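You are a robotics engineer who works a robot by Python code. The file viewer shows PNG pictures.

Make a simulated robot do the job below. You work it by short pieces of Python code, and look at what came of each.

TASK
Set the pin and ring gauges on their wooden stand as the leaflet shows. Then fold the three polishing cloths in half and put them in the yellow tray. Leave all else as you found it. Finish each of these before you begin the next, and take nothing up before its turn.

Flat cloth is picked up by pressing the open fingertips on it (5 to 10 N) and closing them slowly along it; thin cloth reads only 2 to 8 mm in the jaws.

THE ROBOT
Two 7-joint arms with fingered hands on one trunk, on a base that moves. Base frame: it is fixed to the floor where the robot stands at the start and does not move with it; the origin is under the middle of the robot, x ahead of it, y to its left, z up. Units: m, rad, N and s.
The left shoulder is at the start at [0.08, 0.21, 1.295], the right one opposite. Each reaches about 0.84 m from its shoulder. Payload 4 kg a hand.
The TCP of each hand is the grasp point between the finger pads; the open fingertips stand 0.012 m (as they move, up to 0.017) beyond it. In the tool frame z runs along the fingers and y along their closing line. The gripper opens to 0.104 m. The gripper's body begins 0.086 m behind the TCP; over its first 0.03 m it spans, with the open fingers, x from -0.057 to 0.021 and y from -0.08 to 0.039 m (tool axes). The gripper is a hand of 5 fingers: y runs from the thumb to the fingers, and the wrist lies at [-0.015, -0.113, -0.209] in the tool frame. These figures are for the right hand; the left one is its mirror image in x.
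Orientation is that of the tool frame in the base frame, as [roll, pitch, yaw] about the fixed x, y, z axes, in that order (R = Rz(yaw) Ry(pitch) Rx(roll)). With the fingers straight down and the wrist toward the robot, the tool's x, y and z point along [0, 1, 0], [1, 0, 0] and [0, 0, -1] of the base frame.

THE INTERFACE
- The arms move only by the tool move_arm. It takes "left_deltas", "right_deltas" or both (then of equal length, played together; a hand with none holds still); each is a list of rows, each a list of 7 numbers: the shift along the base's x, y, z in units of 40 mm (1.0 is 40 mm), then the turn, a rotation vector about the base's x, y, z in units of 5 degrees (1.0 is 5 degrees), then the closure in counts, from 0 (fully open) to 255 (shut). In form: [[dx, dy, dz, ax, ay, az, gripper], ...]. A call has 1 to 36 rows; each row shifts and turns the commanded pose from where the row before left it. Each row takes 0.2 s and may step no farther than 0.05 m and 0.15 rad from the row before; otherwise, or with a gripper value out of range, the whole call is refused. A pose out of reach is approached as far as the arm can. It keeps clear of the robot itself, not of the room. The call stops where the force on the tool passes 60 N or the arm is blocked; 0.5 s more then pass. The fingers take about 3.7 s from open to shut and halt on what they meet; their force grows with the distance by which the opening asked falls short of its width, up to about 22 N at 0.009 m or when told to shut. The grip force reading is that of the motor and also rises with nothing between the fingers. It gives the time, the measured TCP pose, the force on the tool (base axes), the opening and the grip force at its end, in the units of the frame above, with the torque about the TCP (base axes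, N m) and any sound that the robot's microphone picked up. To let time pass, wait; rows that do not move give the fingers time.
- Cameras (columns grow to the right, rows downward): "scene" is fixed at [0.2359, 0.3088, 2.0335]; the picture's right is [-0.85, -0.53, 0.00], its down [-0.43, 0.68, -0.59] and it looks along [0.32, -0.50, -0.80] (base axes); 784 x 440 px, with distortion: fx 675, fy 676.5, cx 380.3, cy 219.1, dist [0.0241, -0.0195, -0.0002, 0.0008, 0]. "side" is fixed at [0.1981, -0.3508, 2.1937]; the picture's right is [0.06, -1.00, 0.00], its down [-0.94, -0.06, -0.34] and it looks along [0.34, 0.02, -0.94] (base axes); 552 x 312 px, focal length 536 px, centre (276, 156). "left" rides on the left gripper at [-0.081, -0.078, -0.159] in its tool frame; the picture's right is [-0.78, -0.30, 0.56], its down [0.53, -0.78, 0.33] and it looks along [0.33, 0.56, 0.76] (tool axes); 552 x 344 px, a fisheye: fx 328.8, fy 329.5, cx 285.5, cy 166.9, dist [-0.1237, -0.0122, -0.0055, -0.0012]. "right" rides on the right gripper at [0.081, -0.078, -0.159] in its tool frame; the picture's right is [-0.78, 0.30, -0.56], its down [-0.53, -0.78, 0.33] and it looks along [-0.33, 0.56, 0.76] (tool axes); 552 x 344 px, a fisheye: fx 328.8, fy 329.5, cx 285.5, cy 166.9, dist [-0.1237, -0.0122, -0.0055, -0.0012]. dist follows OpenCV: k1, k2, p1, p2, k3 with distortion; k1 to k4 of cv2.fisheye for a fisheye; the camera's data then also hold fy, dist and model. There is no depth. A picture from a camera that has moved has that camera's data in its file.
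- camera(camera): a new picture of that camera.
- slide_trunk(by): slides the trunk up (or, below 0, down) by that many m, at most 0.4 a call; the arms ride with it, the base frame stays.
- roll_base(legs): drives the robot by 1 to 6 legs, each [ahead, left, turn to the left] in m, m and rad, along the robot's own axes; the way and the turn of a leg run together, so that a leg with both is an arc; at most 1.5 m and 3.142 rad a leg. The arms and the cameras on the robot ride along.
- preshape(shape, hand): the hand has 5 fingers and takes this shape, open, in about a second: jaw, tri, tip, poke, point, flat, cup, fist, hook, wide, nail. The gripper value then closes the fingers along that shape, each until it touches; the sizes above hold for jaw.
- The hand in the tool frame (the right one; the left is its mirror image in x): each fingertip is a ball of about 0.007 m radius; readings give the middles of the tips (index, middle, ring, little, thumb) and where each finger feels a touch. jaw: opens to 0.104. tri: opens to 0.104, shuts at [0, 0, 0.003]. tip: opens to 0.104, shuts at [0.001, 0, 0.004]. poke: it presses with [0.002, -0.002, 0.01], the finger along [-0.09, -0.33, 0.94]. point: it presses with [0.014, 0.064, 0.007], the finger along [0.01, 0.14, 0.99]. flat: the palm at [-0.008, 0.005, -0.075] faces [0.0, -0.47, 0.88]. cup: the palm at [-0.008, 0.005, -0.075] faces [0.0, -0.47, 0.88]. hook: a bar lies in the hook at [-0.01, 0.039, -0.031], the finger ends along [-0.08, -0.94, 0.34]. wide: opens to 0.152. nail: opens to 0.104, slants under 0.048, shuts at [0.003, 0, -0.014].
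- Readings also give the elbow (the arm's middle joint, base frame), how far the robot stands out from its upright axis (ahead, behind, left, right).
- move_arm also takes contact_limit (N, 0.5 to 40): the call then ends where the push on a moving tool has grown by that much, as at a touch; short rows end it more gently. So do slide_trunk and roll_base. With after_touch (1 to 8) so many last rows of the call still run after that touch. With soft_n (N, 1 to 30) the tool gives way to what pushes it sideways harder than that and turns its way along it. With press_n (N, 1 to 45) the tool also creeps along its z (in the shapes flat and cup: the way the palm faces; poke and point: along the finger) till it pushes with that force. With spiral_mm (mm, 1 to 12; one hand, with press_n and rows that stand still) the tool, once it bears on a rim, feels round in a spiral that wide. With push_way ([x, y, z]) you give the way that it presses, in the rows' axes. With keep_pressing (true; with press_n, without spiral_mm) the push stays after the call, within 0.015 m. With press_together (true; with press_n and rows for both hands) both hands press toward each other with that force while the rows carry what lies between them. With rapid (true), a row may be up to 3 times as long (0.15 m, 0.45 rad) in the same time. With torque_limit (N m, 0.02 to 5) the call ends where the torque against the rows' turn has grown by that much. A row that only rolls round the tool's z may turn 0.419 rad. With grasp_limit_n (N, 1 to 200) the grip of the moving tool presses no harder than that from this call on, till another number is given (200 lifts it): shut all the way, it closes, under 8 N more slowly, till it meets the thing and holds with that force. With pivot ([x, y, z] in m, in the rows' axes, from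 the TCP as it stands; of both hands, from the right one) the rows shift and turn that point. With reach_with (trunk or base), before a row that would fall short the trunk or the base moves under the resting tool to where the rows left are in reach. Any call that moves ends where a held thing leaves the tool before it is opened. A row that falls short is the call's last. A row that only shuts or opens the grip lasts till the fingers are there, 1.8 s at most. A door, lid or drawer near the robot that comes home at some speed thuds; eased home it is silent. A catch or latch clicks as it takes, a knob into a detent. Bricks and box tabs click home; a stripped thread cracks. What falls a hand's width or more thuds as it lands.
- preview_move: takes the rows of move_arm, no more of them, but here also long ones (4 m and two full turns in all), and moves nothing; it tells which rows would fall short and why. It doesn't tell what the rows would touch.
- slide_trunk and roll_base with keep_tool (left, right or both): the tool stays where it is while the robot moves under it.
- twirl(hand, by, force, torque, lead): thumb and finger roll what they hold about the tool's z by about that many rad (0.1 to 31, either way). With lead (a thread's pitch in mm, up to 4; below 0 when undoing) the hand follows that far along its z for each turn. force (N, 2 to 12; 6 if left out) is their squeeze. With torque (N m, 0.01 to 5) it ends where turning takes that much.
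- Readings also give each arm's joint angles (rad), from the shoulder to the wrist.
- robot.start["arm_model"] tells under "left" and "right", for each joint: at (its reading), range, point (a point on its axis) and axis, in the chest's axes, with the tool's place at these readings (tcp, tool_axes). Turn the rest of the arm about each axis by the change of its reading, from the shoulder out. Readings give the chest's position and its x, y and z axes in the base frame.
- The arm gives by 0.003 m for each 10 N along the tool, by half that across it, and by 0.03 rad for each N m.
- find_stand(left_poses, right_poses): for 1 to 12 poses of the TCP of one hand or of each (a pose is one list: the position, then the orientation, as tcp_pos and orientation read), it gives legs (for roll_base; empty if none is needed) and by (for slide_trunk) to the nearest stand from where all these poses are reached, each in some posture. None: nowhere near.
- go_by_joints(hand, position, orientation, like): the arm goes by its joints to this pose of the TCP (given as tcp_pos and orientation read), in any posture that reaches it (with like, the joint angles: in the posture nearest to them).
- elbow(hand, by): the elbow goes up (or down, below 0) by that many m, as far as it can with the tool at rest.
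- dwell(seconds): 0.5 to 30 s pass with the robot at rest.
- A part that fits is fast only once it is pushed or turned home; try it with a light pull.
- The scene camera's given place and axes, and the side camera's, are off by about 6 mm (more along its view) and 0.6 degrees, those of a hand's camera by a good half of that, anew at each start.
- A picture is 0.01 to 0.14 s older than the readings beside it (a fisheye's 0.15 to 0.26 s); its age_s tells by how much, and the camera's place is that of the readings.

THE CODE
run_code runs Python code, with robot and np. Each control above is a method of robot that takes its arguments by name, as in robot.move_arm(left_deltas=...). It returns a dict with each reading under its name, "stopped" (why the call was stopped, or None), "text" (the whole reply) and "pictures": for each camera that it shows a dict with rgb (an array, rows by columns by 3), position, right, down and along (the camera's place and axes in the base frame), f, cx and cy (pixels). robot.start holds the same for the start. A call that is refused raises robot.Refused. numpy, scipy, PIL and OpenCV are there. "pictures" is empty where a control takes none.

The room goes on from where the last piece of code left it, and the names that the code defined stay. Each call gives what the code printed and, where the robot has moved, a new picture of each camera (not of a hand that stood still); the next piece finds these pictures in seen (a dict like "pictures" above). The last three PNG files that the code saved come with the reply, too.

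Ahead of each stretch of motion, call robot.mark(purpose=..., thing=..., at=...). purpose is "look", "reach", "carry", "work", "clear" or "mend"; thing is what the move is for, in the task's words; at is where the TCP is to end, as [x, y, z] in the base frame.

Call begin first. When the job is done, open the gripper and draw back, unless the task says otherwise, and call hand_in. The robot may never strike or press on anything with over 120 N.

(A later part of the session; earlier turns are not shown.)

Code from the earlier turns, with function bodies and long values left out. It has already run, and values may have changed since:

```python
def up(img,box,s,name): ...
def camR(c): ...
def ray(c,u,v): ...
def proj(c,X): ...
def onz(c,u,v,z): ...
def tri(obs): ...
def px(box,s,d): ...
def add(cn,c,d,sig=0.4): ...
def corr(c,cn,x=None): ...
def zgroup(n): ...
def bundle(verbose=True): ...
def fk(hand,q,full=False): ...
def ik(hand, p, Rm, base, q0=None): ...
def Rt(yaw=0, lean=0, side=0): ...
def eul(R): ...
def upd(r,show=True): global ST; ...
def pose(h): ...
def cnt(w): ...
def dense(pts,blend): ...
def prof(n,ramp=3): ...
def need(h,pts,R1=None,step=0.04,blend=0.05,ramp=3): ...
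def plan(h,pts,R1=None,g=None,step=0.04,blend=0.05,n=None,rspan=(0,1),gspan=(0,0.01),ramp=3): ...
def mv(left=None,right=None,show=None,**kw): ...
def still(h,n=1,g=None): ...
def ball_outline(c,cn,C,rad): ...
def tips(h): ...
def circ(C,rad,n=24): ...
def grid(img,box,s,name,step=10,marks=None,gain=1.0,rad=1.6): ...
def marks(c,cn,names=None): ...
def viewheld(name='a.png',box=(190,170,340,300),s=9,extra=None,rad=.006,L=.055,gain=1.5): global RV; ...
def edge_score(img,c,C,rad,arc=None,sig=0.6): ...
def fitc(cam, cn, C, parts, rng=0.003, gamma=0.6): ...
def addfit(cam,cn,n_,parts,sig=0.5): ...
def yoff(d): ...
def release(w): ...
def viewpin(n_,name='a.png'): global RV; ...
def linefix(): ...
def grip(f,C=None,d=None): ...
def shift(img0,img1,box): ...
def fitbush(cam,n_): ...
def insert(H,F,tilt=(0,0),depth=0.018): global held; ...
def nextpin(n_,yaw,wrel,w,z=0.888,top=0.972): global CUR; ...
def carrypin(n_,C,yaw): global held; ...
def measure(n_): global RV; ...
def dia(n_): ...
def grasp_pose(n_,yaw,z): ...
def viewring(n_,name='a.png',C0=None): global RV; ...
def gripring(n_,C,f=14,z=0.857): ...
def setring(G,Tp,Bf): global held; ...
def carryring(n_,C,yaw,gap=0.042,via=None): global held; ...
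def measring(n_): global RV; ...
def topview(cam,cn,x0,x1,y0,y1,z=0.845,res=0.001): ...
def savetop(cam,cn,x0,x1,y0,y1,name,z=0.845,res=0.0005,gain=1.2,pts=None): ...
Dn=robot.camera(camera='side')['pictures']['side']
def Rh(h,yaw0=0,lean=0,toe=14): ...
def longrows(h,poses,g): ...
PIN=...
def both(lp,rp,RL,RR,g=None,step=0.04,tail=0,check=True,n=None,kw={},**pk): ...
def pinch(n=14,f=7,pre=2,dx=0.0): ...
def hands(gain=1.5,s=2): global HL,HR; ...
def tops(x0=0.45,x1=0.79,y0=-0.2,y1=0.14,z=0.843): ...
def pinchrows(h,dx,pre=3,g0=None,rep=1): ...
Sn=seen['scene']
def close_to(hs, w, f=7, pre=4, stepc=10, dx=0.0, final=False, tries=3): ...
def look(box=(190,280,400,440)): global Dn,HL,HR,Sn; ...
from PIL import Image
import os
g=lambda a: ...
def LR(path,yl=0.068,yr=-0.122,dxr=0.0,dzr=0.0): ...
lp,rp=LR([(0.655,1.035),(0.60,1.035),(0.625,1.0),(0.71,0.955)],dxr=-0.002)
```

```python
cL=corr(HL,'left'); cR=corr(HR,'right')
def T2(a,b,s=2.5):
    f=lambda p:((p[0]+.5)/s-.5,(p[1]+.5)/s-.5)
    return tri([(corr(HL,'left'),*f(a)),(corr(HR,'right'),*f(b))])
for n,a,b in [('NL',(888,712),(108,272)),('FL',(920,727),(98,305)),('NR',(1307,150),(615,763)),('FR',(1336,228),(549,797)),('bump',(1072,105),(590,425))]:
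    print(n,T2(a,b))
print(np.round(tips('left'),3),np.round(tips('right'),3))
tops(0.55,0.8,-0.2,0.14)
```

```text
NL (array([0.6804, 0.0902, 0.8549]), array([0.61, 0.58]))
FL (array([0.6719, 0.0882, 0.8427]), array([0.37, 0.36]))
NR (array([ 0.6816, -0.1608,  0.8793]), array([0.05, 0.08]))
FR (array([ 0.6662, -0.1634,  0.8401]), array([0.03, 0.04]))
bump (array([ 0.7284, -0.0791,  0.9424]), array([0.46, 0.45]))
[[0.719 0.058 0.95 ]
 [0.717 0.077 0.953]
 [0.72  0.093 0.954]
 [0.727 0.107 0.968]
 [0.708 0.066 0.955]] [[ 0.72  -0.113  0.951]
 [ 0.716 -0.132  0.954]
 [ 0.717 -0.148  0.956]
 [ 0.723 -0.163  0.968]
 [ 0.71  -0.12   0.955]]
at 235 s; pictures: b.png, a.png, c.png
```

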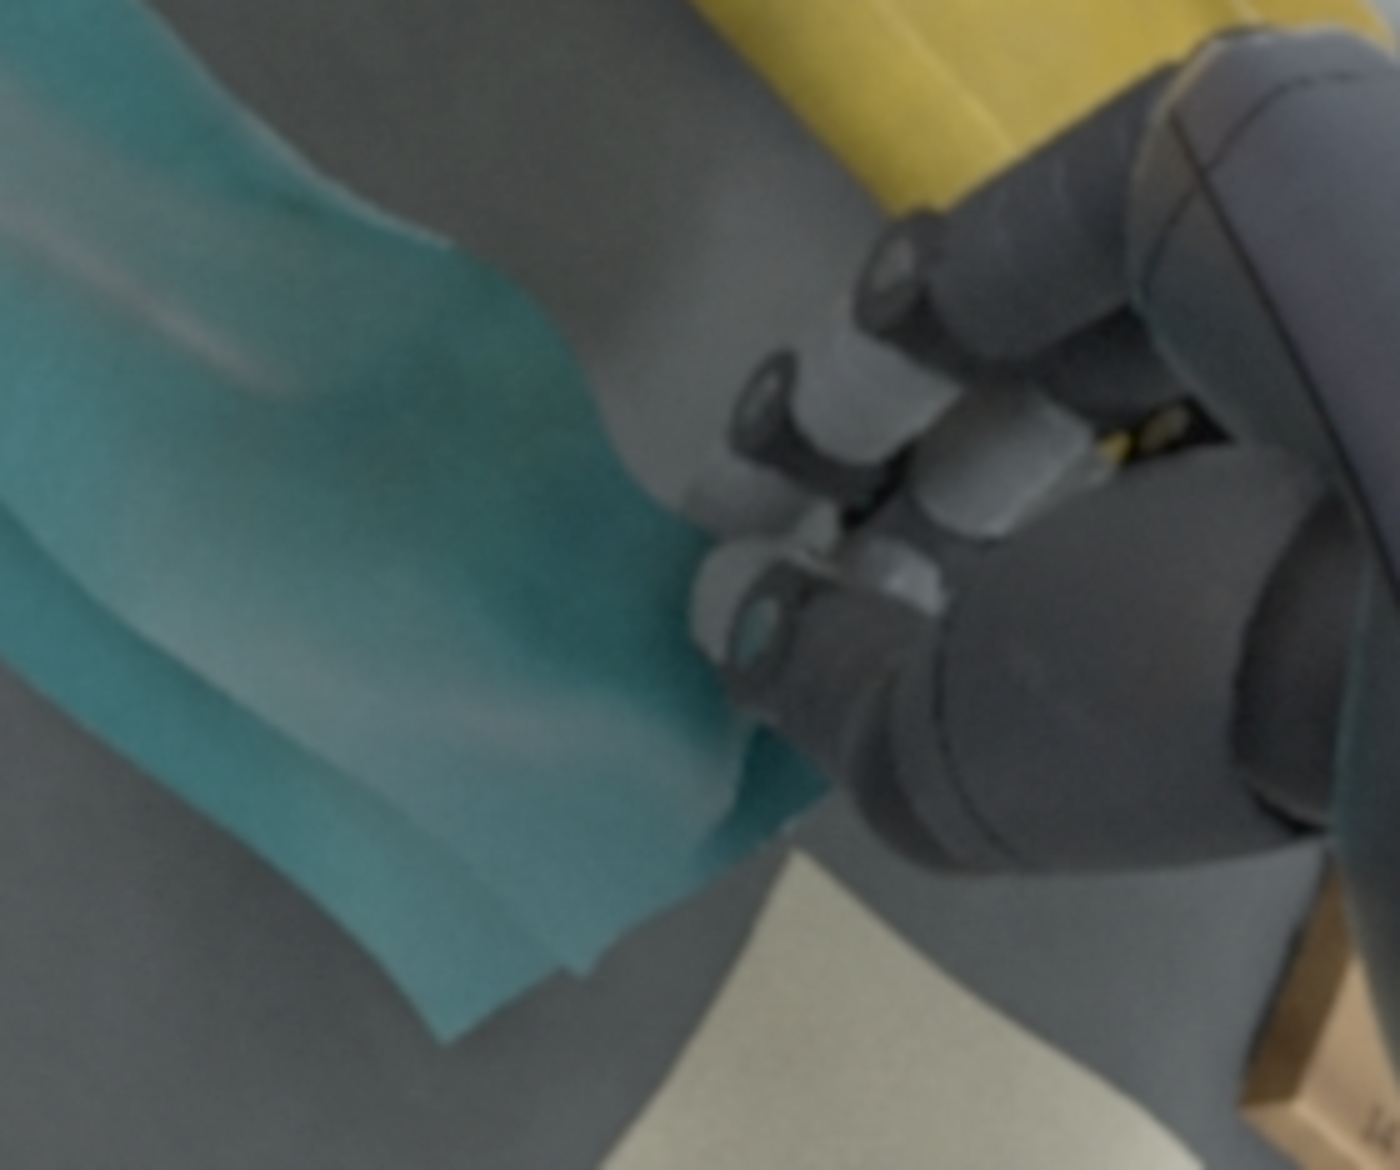

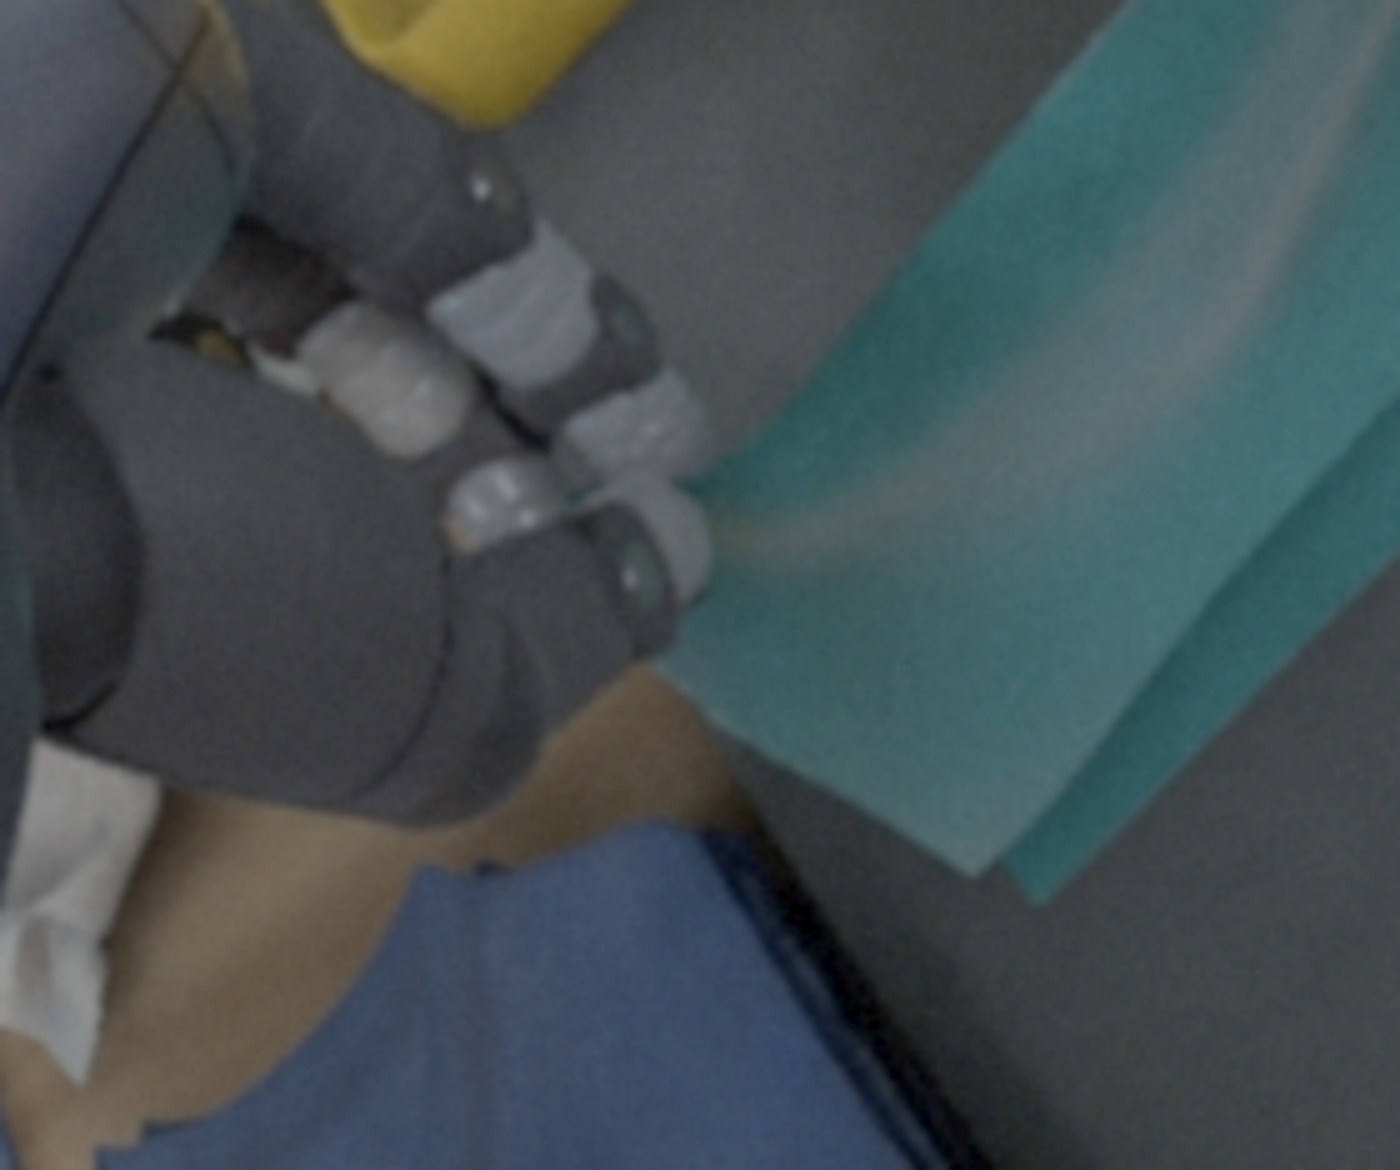

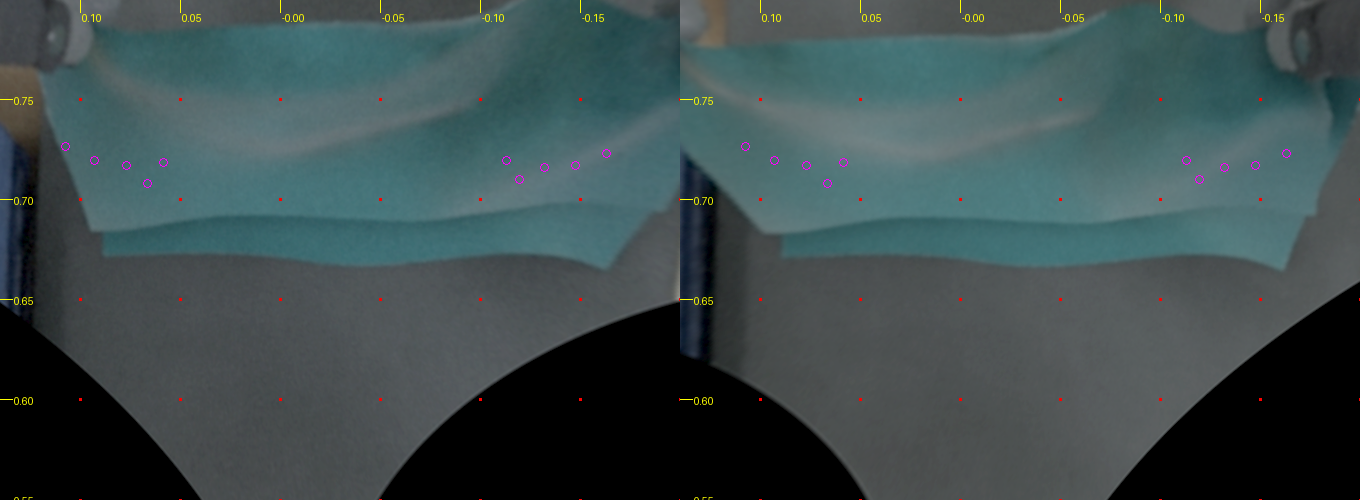

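```python
robot.mark(purpose="work",thing="teal polishing cloth",at=[0.76,0.068,0.868])
lp=[np.array([x,0.068,z]) for x,z in [(0.697,0.950),(0.700,0.93),(0.733,0.896),(0.760,0.868)]]
rp=[np.array([x,-0.122,z]) for x,z in [(0.690,0.938),(0.692,0.912),(0.720,0.889),(0.743,0.868)]]
r=both(lp,rp,Rh('left',-1.5,0),Rh('right',-1.5,0),step=0.012,tail=3,blend=0.012)
def snap(box=(190,270,380,420)):
    look()
    Image.fromarray(np.hstack([g(HL['rgb'])[:,170:],g(HR['rgb'])[:,:382]])).resize((1910,860),Image.BICUBIC).save('a.png')
    grid(Sn['rgb'],box,6,'b.png',gain=1.8,step=20)
def tops2(x0,x1,y0,y1,z=0.845,name='c.png'):
    pts=[t[:2] for t in tips('left')]+[t[:2] for t in tips('right')]
    savetop(HL,'left',x0,x1,y0,y1,'t1.png',z=z,gain=1.6,pts=pts); savetop(HR,'right',x0,x1,y0,y1,'t2.png',z=z,gain=1.6,pts=pts)
    Image.fromarray(np.hstack([np.array(Image.open('t1.png')),np.array(Image.open('t2.png'))])).save(name)
    os.remove('t1.png');os.remove('t2.png')
snap(); tops2(0.62,0.88,-0.2,0.14)
```

```text
stopped: None | t 238.4
left [0.7601 0.0682 0.8678] [-3.14  -0.003  1.302] F [0.2, -0.8, 0.3] T [0.03, 0.0, 0.07] w 0.0026 gf 22.1
right [ 0.7427 -0.1216  0.8675] [ 3.138 -0.005  1.791] F [0.0, 1.0, 1.8] T [-0.17, 0.11, -0.13] w 0.0005 gf 22.4
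   left_mean force : [0.22, -0.71, 0.4]
   right_mean force : [-0.49, 1.02, 1.47]
   left joints allow a turn about the tool's z of : [2.967, -3.665]
   right joints allow a turn about the tool's z of : [2.094, -2.618]
at 239 s; pictures: scene, right, left, side, a.png, b.png, c.png
```

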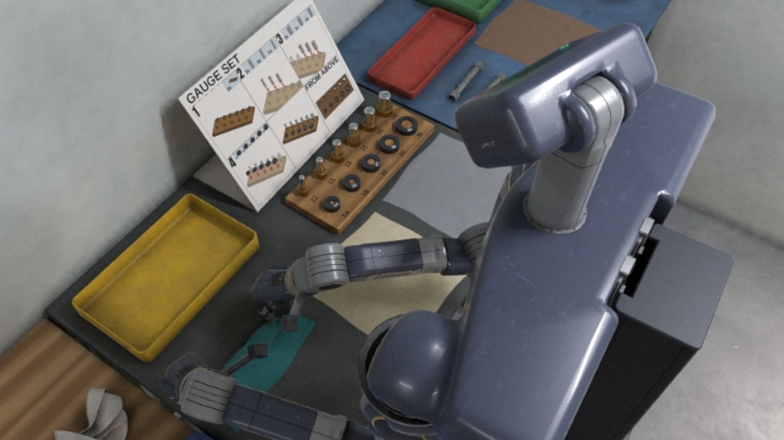

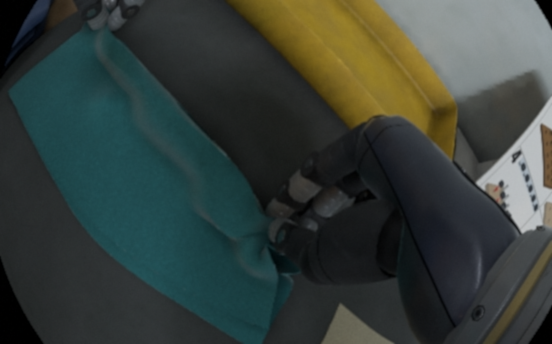

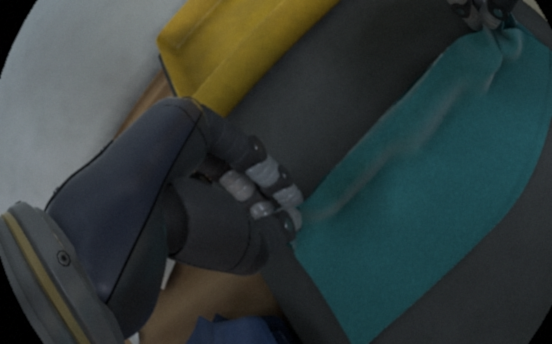

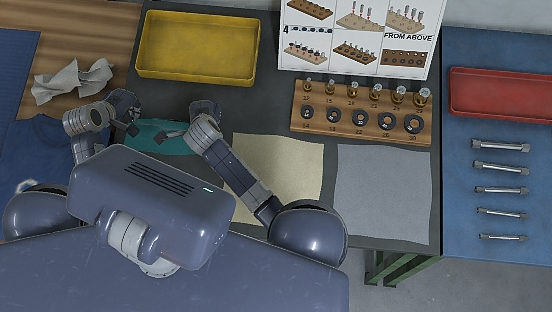

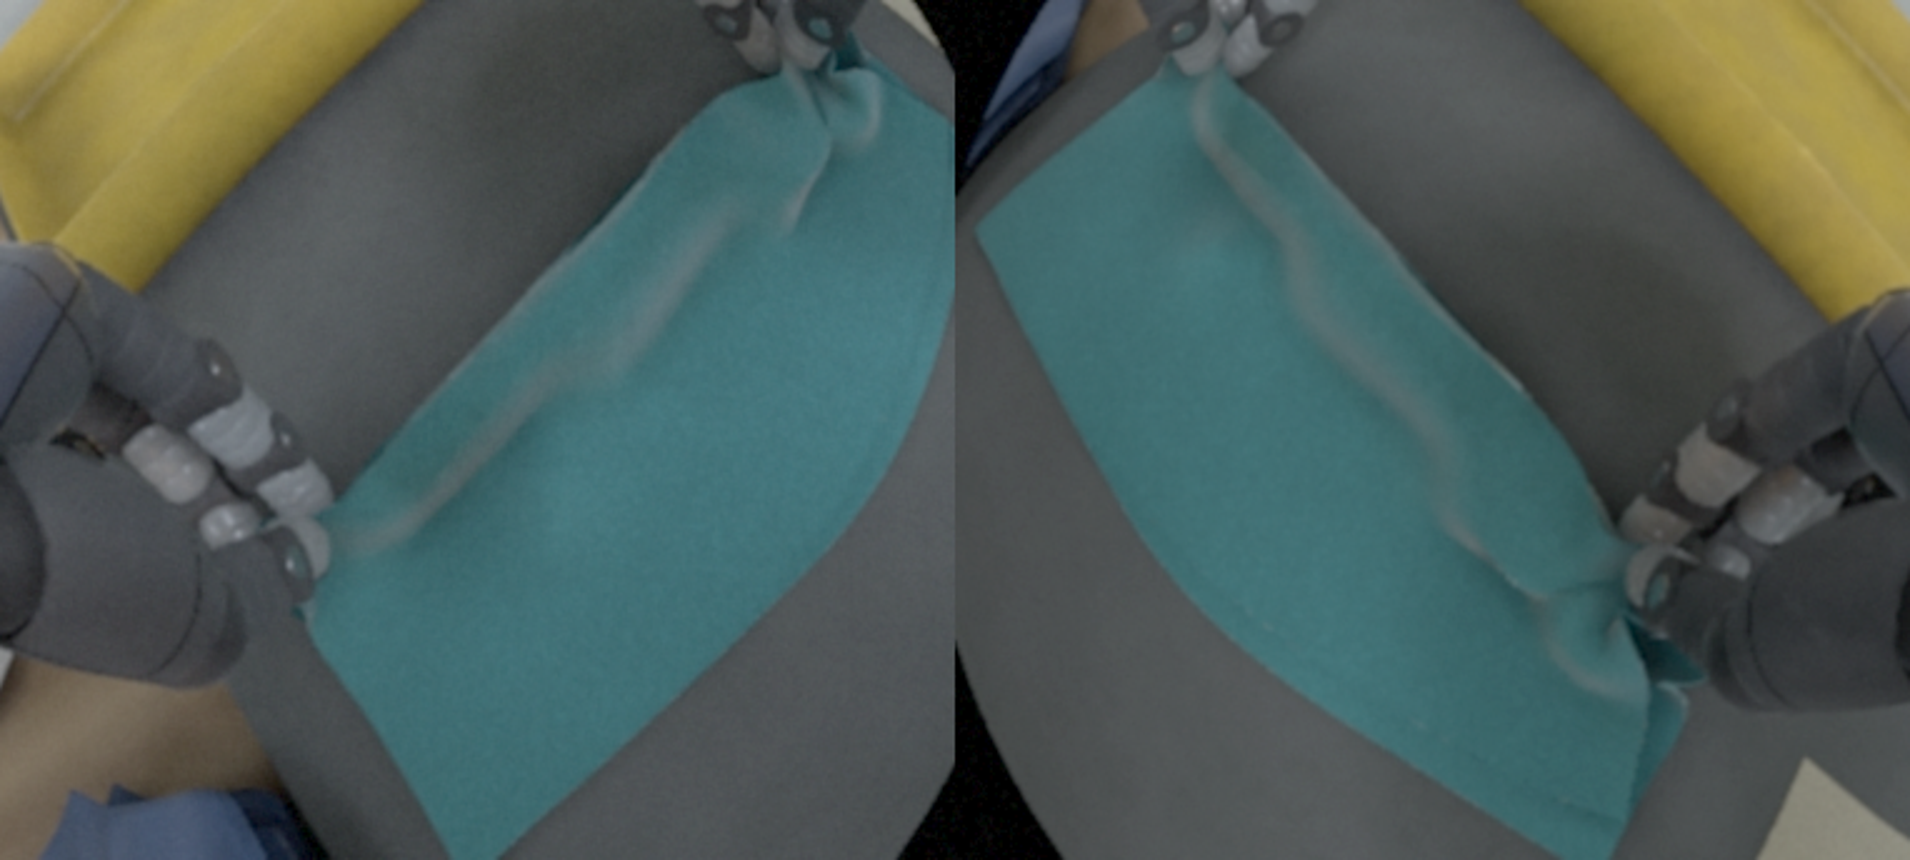

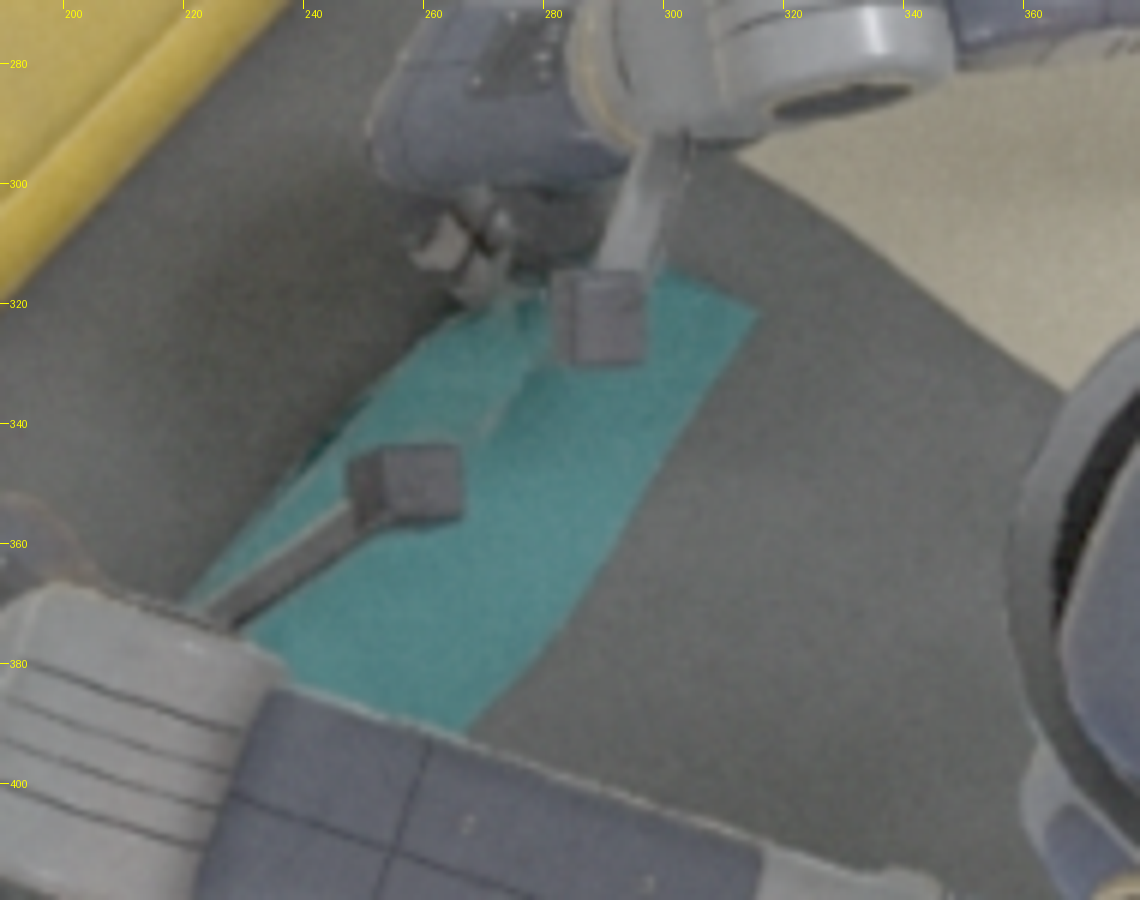

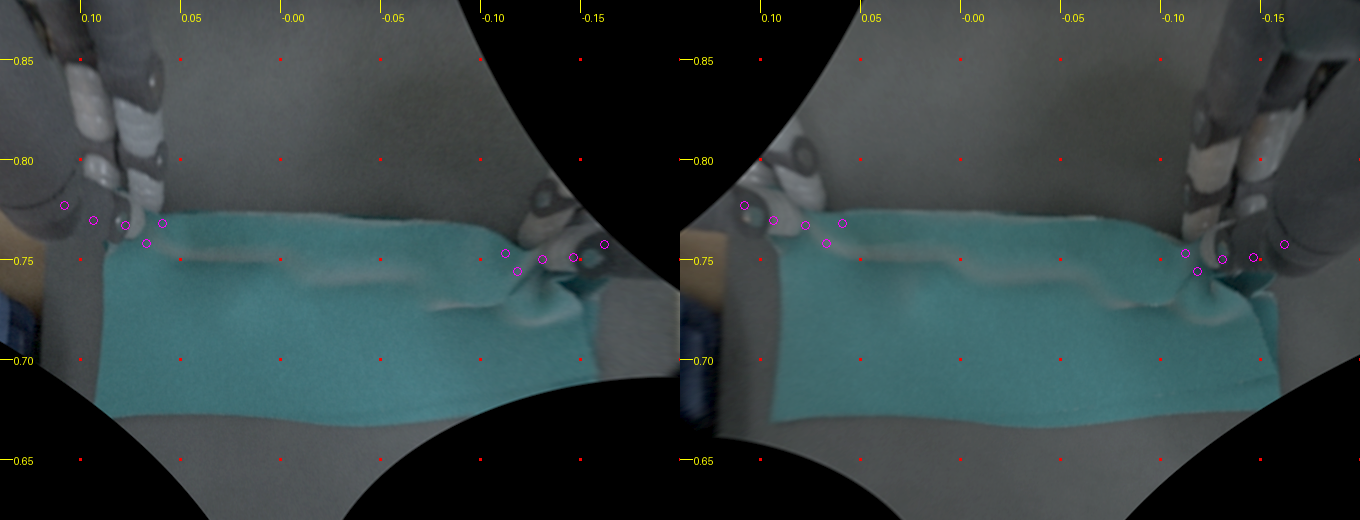

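```python
robot.mark(purpose="work",thing="teal polishing cloth",at=[0.773,0.068,0.866])
r=both([np.array([0.773,0.069,0.866])],[np.array([0.766,-0.124,0.866])],None,None,n=4,ramp=1)
robot.mark(purpose="clear",thing="teal polishing cloth",at=[0.77,0.05,0.94])
gs=[215,200,185,170,155]
rows=[[0.003/.04,0,0.001/.04,0,0,0,x] for x in gs]+[[0,0,0,0,0,0,155]]
r=mv(rows,rows)
print(cnt(0.066))
r=both([np.array([0.79,0.069,0.90]),np.array([0.765,0.05,0.945])],[np.array([0.783,-0.124,0.90]),np.array([0.758,-0.145,0.945])],None,None,step=0.025,tail=2,blend=0.02,g=round(cnt(0.066)),gspan=(0.4,1))
snap(); tops2(0.62,0.88,-0.2,0.14)
```

```text
stopped: None | t 239.9
left [0.7735 0.0689 0.8664] [-3.138 -0.003  1.302] F [-0.9, -1.1, 0.9] T [0.14, -0.08, -0.05] w 0.0025 gf 21.9
right [ 0.7665 -0.1246  0.8654] [ 3.138 -0.005  1.791] F [-1.1, 0.5, 0.8] T [-0.15, -0.07, -0.07] w 0.0005 gf 22.5
   left joints allow a turn about the tool's z of : [2.967, -3.491]
   right joints allow a turn about the tool's z of : [1.92, -2.269]
stopped: None | t 241.4
left [0.788  0.0694 0.8711] [-3.138 -0.003  1.302] F [0.6, -0.5, 1.2] T [0.06, 0.09, -0.14] w 0.0378 gf 0.0
right [ 0.7815 -0.1241  0.8709] [ 3.138 -0.005  1.791] F [-1.3, -0.2, 0.5] T [-0.05, -0.24, -0.15] w 0.039 gf 0.0
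   left joints allow a turn about the tool's z of : [2.793, -3.491]
   right joints allow a turn about the tool's z of : [1.745, -2.269]
93.1730769230769
stopped: None | t 243.1
left [0.7648 0.0493 0.9449] [-3.14  -0.003  1.302] F [0.3, -0.2, -0.1] T [0.03, 0.03, -0.19] w 0.0673 gf 0.0
right [ 0.7578 -0.1456  0.9452] [-3.14  -0.004  1.791] F [1.5, -0.2, 0.4] T [0.18, 0.29, 0.08] w 0.0665 gf 0.0
   left_mean force : [0.31, -0.19, -0.05]
   right_mean force : [1.27, 0.03, 0.09]
   left joints allow a turn about the tool's z of : [3.142, -2.793]
   right joints allow a turn about the tool's z of : [2.618, -3.316]
at 243 s; pictures: scene, right, left, side, a.png, b.png, c.png
```

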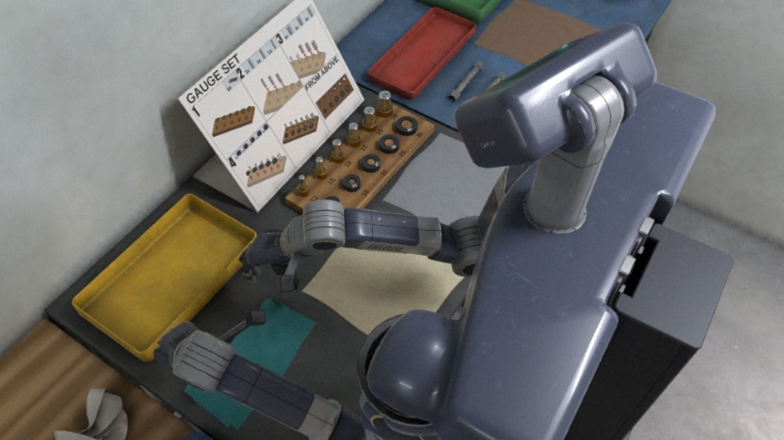

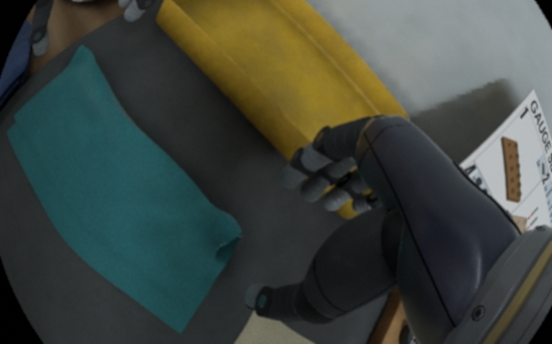

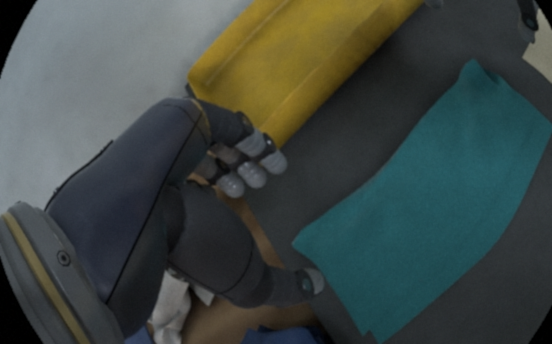

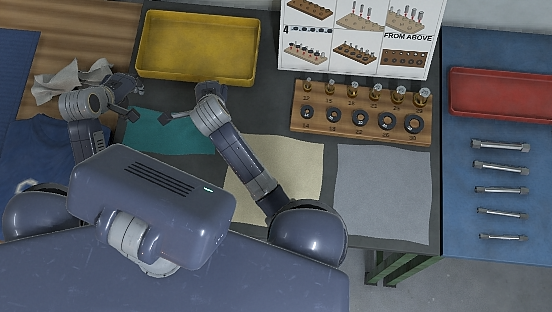

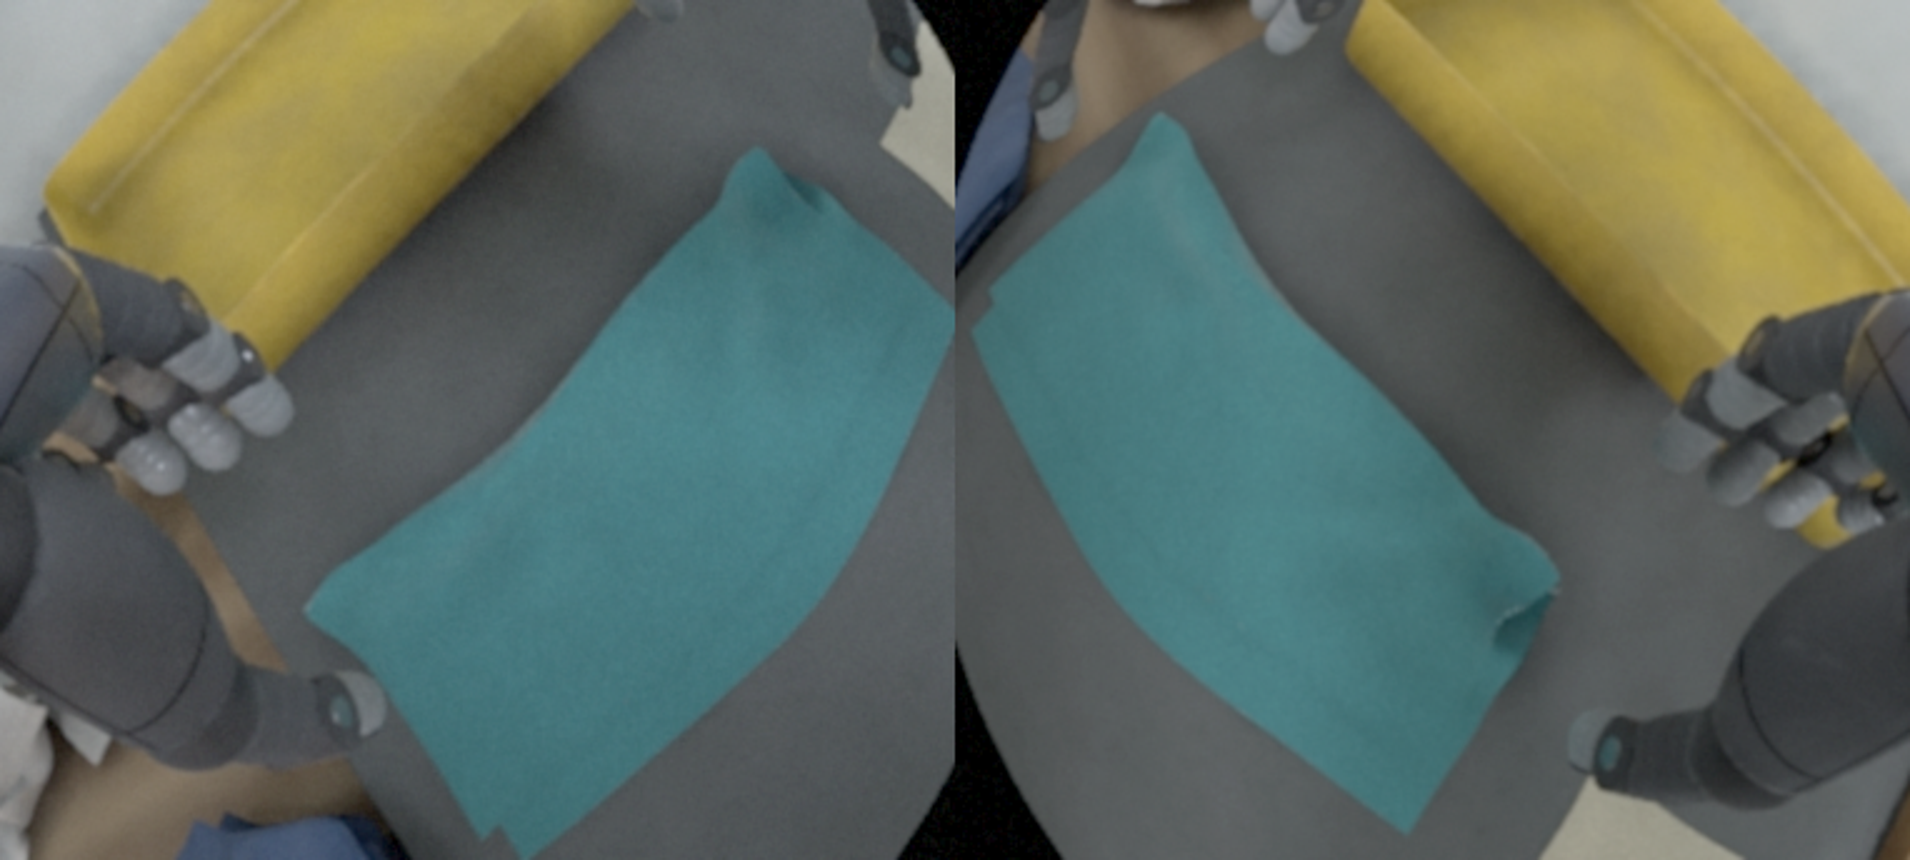

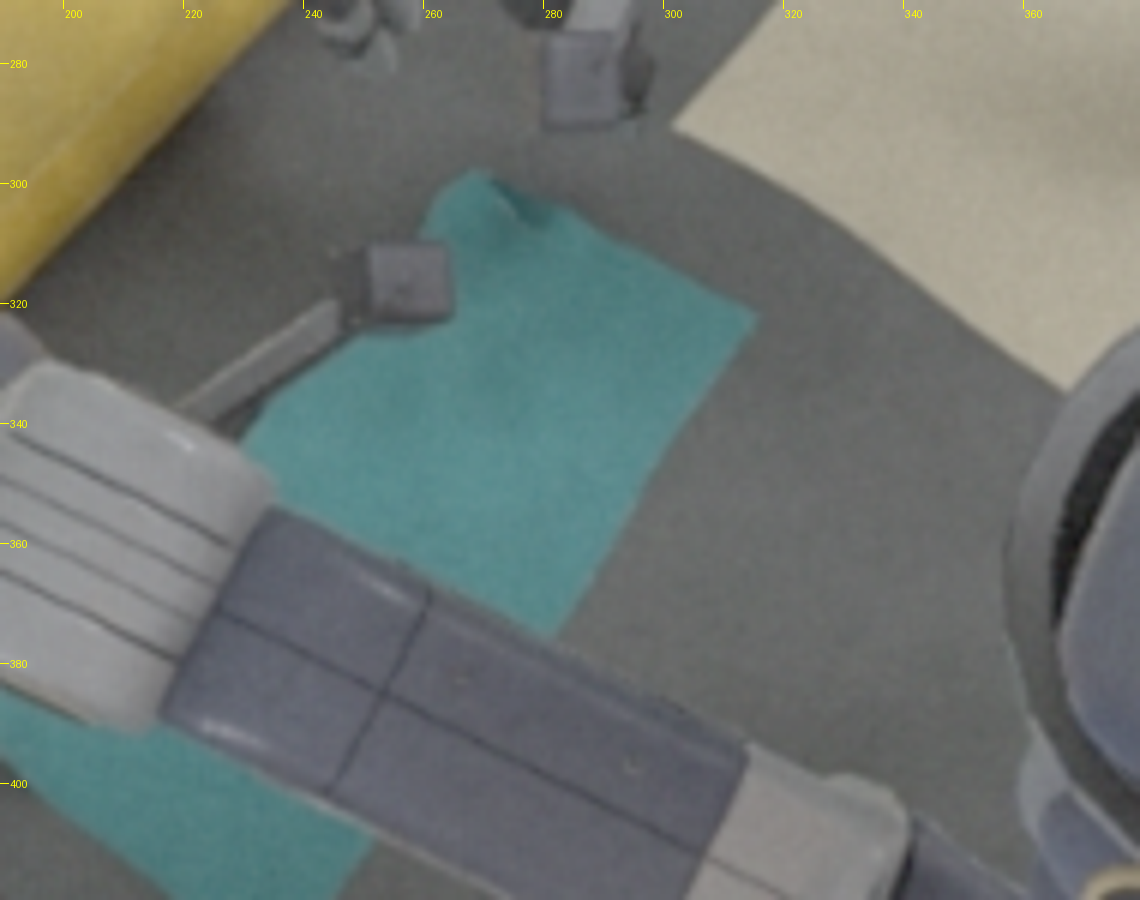

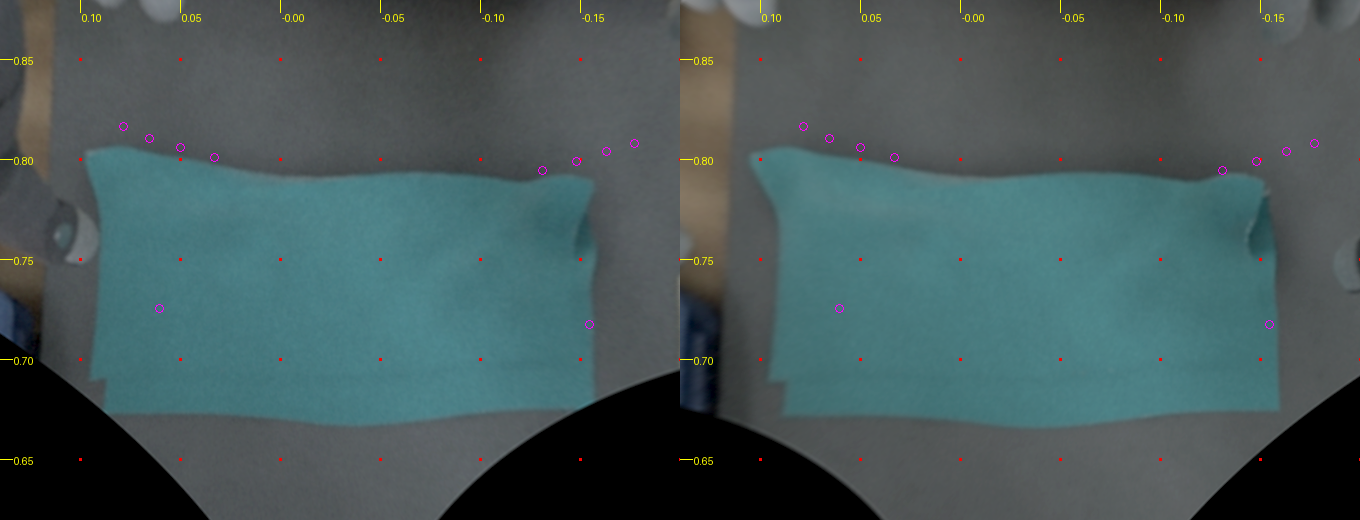

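```python
print(PIN)
yaw=-4.7; e=np.array([np.cos(np.radians(yaw)),np.sin(np.radians(yaw)),0])
pl=np.array([0.618,-0.221,0.858])+0.016*e; pr=np.array([0.6005,-0.419,0.858])+0.016*e
CUR="cream polishing cloth"
robot.mark(purpose="reach",thing=CUR,at=[float(v) for v in pl])
up=np.array([0,0,0.05])
r=both([pl+up+[0.01,0.03,0],pl],[pr+up+[0.01,0.03,0],pr],Rh('left',yaw,1.2),Rh('right',yaw,1.2),step=0.04,tail=2,blend=0.03,rspan=(0,0.8))
snap((280,200,480,350)); tops2(0.45,0.78,-0.49,-0.15,z=0.843)
print(np.round(tips('left'),4),np.round(tips('right'),4))
```

```text
{'teal': (array([0.624, 0.071]), array([ 0.618, -0.131])), 'cream': (array([ 0.618, -0.219]), array([ 0.6005, -0.42  ])), 'grey': (array([ 0.602, -0.507]), array([ 0.592, -0.71 ]))}
stopped: None | t 246.4
left [ 0.6336 -0.223   0.8583] [3.122 0.    1.244] F [-0.5, -1.0, 0.4] T [0.34, -0.08, 0.25] w 0.0674 gf 0.1
right [ 0.6168 -0.4203  0.8581] [3.121 0.005 1.726] F [0.1, 0.7, 1.2] T [-0.09, 0.14, -0.1] w 0.0667 gf 0.0
   left_mean force : [-0.4, -0.97, 0.34]
   right_mean force : [0.41, 0.58, 1.42]
   left joints allow a turn about the tool's z of : [4.014, -1.396]
   right joints allow a turn about the tool's z of : [0.698, -1.396]
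[[ 0.6691 -0.2417  0.8551]
 [ 0.6751 -0.2248  0.8554]
 [ 0.6815 -0.2109  0.8589]
 [ 0.6878 -0.1961  0.8714]
 [ 0.5955 -0.2097  0.8543]] [[ 0.6548 -0.4085  0.8554]
 [ 0.6583 -0.4256  0.855 ]
 [ 0.662  -0.4412  0.8583]
 [ 0.665  -0.4551  0.8722]
 [ 0.5765 -0.4267  0.8547]]
at 246 s; pictures: scene, right, left, side, a.png, b.png, c.png
```

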